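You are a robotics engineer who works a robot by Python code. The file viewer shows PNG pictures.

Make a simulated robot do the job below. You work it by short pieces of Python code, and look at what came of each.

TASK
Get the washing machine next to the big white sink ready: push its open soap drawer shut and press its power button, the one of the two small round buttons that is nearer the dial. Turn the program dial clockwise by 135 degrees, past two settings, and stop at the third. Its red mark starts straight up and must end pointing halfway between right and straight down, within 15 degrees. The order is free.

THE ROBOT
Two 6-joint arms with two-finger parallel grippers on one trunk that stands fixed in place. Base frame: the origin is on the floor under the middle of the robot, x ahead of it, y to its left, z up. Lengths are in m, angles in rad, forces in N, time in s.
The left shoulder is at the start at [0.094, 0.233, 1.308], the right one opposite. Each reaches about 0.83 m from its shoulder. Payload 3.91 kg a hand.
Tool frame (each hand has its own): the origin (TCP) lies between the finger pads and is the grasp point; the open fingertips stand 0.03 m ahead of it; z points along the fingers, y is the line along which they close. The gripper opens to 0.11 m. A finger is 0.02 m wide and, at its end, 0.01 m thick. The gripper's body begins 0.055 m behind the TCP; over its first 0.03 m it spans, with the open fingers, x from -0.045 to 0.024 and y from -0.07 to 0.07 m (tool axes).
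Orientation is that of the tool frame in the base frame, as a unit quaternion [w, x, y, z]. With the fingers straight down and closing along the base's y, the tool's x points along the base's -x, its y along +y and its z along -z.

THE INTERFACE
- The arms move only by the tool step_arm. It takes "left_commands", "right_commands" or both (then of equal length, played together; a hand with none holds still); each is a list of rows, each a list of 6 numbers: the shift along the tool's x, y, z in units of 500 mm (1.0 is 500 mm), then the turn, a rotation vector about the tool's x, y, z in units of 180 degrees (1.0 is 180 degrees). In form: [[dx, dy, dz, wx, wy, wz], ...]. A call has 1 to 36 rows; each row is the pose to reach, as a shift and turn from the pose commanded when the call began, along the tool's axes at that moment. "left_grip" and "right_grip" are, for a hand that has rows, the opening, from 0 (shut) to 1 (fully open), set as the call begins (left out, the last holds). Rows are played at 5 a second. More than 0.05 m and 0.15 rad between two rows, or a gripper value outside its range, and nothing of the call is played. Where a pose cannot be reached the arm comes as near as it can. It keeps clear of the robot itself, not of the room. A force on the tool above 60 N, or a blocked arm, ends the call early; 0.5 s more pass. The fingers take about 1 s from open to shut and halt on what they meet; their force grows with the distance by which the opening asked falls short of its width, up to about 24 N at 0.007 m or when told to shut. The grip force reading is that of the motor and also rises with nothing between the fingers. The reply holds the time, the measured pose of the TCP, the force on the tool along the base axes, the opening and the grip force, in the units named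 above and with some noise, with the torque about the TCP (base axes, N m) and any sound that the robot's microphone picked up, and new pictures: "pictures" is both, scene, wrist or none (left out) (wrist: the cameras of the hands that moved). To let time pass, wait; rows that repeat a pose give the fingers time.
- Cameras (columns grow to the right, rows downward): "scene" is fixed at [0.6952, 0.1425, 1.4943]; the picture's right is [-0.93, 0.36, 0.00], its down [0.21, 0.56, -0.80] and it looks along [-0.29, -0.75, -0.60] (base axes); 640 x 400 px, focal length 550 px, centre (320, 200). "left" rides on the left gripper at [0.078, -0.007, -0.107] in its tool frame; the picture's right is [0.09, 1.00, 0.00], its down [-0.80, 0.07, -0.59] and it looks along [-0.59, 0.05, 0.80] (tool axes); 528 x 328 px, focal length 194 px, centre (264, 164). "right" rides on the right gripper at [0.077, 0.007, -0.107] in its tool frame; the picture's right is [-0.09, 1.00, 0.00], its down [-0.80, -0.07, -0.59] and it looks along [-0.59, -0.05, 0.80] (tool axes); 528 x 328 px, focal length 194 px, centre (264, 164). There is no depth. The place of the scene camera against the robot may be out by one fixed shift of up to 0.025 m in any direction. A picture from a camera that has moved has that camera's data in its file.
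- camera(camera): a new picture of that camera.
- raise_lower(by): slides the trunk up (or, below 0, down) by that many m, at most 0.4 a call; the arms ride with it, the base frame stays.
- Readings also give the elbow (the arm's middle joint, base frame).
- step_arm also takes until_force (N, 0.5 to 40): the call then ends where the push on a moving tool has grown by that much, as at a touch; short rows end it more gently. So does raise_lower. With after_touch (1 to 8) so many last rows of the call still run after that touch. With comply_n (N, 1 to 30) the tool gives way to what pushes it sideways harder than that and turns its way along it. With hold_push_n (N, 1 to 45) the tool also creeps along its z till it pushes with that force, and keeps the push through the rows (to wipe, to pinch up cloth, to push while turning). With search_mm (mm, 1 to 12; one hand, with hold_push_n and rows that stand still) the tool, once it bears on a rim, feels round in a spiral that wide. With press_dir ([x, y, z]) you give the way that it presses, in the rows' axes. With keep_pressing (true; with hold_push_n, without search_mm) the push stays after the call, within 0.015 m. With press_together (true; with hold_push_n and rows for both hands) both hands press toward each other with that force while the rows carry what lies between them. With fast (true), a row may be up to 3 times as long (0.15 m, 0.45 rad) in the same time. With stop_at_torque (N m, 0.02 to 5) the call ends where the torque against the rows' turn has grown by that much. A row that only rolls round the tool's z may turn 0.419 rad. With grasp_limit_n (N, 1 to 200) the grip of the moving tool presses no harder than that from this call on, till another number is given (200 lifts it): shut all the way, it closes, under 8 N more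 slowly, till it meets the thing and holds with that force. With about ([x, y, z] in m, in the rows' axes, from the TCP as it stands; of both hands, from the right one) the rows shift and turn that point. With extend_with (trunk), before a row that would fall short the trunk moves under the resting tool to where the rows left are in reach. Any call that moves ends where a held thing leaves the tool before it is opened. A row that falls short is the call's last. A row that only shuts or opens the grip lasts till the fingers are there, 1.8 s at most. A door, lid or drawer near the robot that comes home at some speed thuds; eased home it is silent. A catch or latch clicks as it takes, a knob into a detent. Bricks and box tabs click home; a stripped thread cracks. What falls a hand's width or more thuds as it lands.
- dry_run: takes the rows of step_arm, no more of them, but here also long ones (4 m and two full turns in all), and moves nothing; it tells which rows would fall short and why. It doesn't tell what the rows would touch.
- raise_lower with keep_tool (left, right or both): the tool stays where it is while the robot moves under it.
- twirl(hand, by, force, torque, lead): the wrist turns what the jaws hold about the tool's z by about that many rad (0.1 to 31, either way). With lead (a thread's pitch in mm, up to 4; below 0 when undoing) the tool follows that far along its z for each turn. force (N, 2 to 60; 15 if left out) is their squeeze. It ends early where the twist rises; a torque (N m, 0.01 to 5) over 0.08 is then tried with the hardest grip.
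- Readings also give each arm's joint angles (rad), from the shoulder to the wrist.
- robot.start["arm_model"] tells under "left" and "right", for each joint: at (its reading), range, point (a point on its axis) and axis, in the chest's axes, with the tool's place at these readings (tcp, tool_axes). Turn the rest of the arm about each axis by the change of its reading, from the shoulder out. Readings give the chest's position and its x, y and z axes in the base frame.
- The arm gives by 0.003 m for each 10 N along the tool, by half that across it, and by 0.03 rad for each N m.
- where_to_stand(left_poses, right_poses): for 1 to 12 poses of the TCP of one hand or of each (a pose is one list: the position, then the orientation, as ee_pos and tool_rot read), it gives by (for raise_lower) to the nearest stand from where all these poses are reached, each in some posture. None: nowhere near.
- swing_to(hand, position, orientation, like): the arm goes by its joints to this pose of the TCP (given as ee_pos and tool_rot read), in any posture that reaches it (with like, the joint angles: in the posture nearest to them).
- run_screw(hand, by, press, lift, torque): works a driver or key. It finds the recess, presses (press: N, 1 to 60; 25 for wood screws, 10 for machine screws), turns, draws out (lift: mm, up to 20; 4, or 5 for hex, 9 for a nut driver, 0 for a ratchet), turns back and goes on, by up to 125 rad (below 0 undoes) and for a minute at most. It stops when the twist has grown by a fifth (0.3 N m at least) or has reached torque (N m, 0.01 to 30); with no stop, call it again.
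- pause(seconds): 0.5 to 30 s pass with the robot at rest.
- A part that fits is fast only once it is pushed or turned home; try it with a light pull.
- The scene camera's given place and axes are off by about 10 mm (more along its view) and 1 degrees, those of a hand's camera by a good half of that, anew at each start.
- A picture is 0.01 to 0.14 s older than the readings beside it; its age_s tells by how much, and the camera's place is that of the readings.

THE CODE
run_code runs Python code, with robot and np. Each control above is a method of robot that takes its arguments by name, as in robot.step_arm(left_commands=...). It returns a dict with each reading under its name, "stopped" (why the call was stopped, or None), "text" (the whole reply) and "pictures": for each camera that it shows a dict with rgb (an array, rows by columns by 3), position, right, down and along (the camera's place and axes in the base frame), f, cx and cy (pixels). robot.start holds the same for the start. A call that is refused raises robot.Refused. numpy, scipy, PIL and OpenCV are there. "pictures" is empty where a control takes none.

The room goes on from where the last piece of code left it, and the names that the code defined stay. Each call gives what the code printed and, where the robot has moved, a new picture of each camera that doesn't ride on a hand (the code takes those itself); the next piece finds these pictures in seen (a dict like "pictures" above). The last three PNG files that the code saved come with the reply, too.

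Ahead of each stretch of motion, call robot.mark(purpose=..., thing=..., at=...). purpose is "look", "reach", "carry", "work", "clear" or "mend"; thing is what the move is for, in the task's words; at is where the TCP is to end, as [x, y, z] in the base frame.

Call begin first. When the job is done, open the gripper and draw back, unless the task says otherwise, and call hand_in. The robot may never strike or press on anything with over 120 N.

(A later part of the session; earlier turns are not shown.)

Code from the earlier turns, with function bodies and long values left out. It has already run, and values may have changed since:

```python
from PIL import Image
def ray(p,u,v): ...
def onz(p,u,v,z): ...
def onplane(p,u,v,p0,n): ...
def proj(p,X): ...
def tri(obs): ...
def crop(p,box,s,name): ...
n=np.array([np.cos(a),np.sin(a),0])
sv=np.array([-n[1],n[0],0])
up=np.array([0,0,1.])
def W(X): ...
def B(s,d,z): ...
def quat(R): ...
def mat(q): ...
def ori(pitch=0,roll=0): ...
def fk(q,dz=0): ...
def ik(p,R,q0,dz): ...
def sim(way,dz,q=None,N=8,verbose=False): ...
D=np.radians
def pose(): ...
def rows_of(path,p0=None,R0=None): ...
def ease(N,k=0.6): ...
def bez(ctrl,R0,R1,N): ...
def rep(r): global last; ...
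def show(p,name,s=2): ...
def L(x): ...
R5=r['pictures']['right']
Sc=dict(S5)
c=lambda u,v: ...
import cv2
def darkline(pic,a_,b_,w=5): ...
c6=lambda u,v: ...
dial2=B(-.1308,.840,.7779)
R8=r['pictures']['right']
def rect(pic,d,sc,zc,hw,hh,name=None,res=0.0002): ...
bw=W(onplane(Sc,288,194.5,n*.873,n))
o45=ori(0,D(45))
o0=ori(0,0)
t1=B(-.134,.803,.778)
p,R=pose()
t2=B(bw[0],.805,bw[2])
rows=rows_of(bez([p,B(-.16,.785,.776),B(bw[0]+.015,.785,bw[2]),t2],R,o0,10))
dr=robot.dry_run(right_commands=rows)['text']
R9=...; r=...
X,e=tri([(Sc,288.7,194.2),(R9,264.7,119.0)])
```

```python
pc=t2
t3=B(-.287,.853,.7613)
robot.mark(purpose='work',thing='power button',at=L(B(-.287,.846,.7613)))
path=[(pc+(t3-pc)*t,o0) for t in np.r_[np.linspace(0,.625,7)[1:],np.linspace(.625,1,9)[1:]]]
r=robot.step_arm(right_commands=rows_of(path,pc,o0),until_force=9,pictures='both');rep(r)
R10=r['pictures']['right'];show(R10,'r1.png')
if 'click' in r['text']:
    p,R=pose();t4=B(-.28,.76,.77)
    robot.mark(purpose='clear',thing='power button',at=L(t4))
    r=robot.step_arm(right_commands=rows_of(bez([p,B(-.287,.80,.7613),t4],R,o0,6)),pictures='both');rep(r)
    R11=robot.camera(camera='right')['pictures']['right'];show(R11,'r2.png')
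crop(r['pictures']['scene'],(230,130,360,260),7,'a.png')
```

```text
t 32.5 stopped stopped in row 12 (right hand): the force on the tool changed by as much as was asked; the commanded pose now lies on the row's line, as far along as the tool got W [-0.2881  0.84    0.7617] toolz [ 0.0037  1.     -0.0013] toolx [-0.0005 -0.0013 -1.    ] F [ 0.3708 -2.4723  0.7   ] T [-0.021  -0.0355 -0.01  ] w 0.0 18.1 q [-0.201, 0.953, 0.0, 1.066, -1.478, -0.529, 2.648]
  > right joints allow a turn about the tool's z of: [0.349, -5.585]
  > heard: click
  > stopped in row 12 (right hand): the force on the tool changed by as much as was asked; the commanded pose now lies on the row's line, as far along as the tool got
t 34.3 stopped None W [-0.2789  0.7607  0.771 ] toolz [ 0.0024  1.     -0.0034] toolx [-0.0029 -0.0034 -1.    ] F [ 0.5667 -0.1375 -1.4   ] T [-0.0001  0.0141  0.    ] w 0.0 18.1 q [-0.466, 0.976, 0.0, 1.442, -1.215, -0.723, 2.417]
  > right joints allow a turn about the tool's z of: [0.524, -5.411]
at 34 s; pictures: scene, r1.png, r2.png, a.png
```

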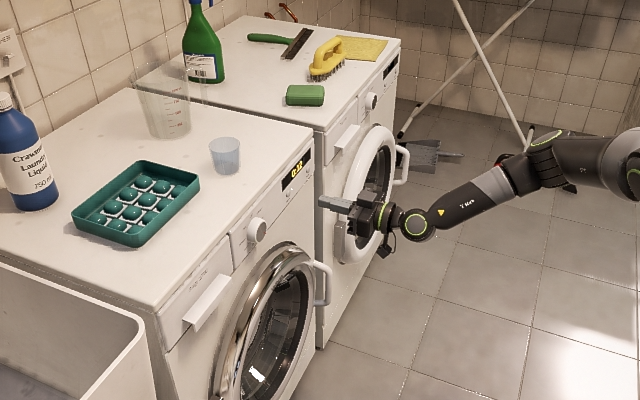

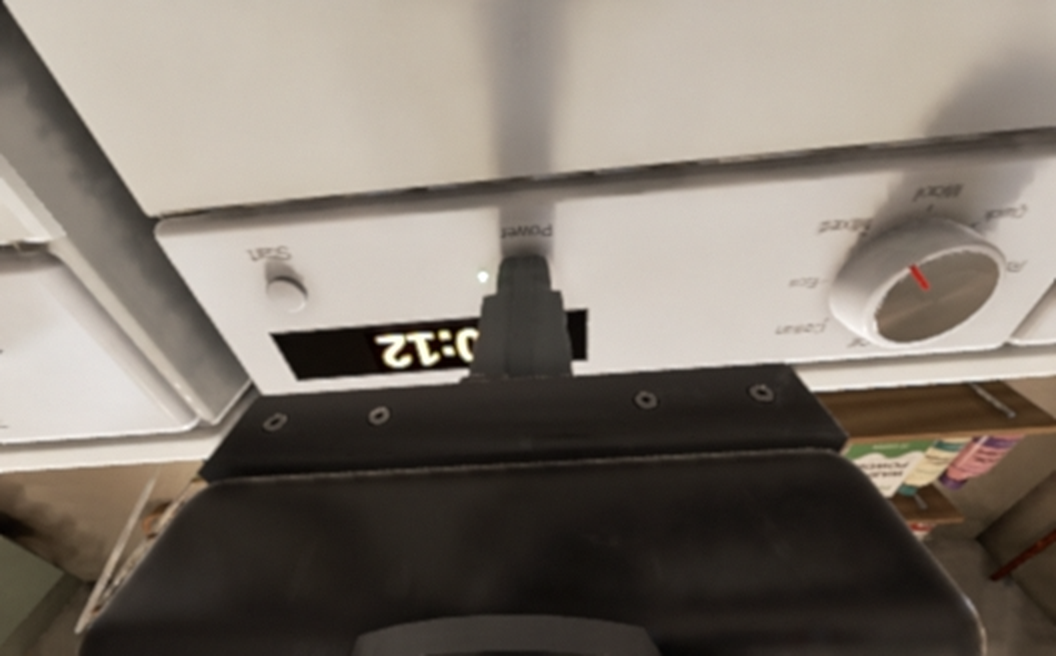

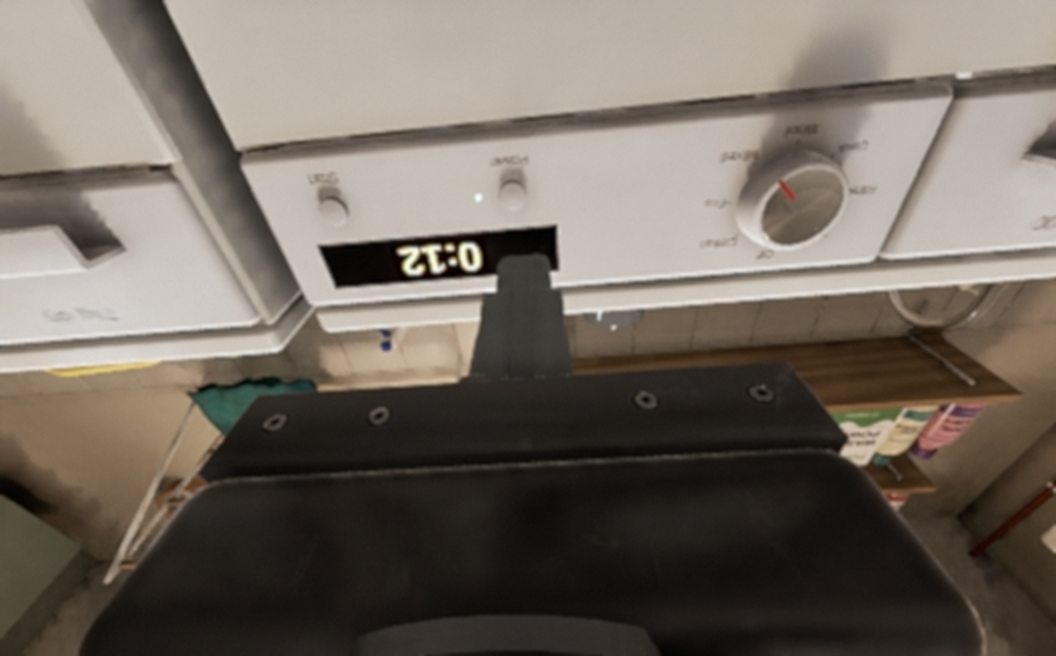

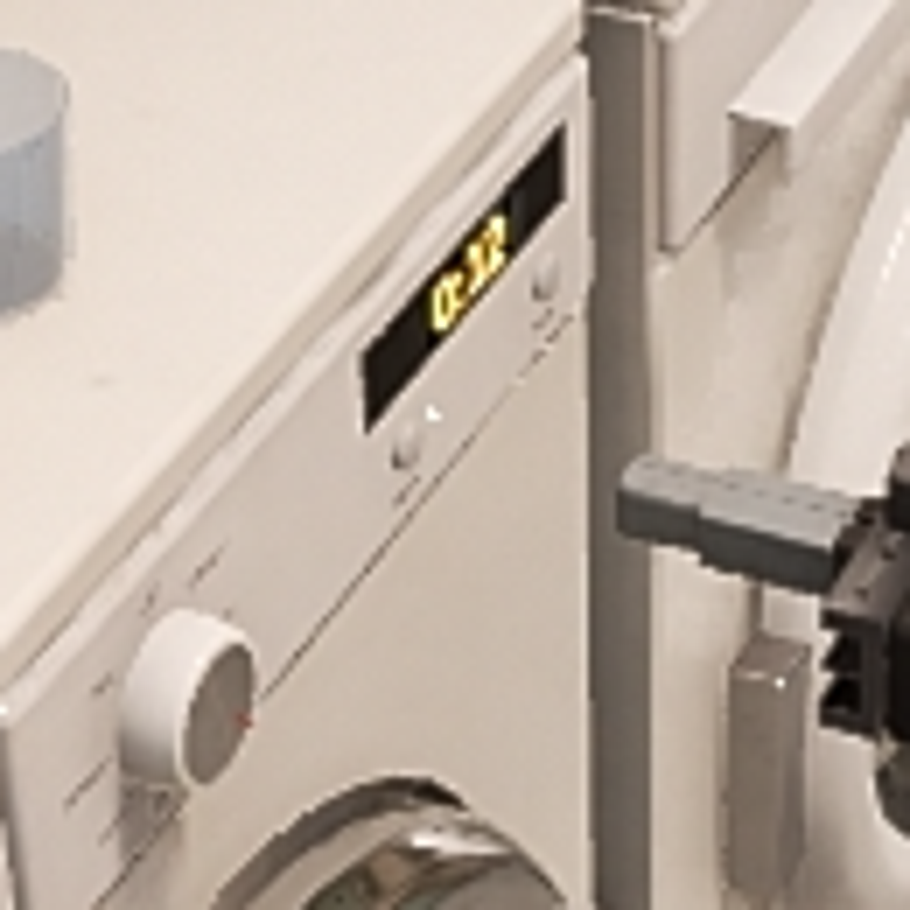

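```python
p,R=pose();t5=B(-.24,.69,.78)
rows=rows_of(bez([p,t5],R,o0,6));dr=robot.dry_run(right_commands=rows)['text'];print(dr)
robot.mark(purpose='clear',thing='washing machine',at=L(t5))
r=robot.step_arm(right_commands=rows,right_grip=1.0,pictures='both');rep(r)
R12=robot.camera(camera='right')['pictures']['right']
for pic in [R5,R11,R12]:
    im=rect(pic,.8555,-.131,.778,.04,.04).astype(float);w=np.clip(im[...,0]-im[...,1]-35,0,None)
    y,x=np.nonzero(w);C=np.cov(np.c_[x,-y].T,aweights=w[y,x]);v=np.linalg.eigh(C)[1][:,1]
    if v@[x.mean()-200,200-y.mean()]<0:v=-v
    print('mark angle cw from up',np.degrees(np.arctan2(v[0],v[1])))
rect(R12,.876,-.15,.778,.32,.08,'a.png',res=.0005);crop(r['pictures']['scene'],(130,120,340,370),4,'b.png')
```

```text
every row is in reach
t 36.5 stopped None W [-0.241   0.6893  0.7795] toolz [-0.0065  1.      0.0008] toolx [ 0.0018  0.0008 -1.    ] F [-0.0712  0.0702  0.3   ] T [-0.0138 -0.0425  0.03  ] w 0.1099 0.1 q [-0.592, 0.908, 0.0, 1.737, -1.129, -0.88, 2.206]
  > right joints allow a turn about the tool's z of: [0.698, -5.236]
mark angle cw from up 1.0239187902257667
mark angle cw from up 134.73383766358563
mark angle cw from up 137.33295108697638
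at 36 s; pictures: scene, a.png, b.png
```

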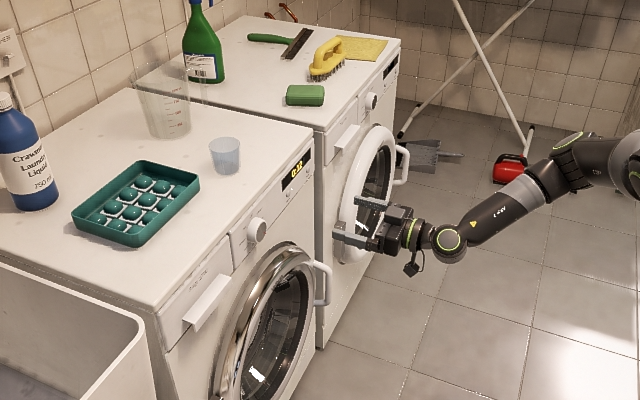

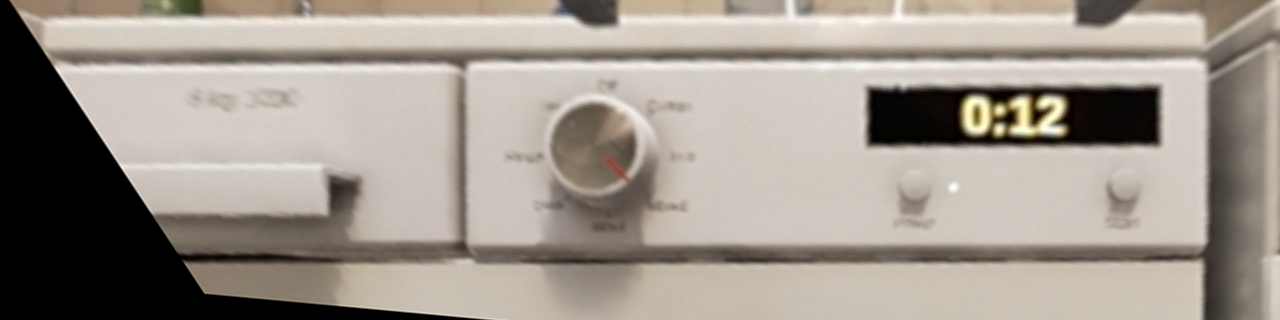

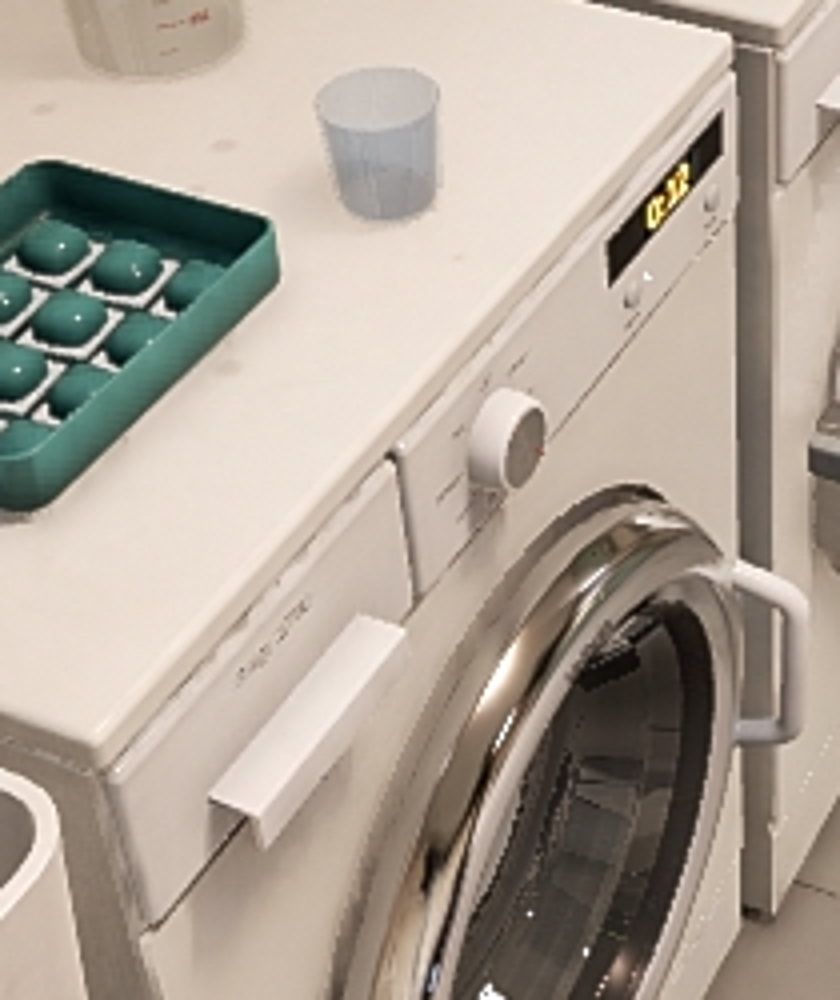

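Request:
hand_in()

```text
Handed in.
```

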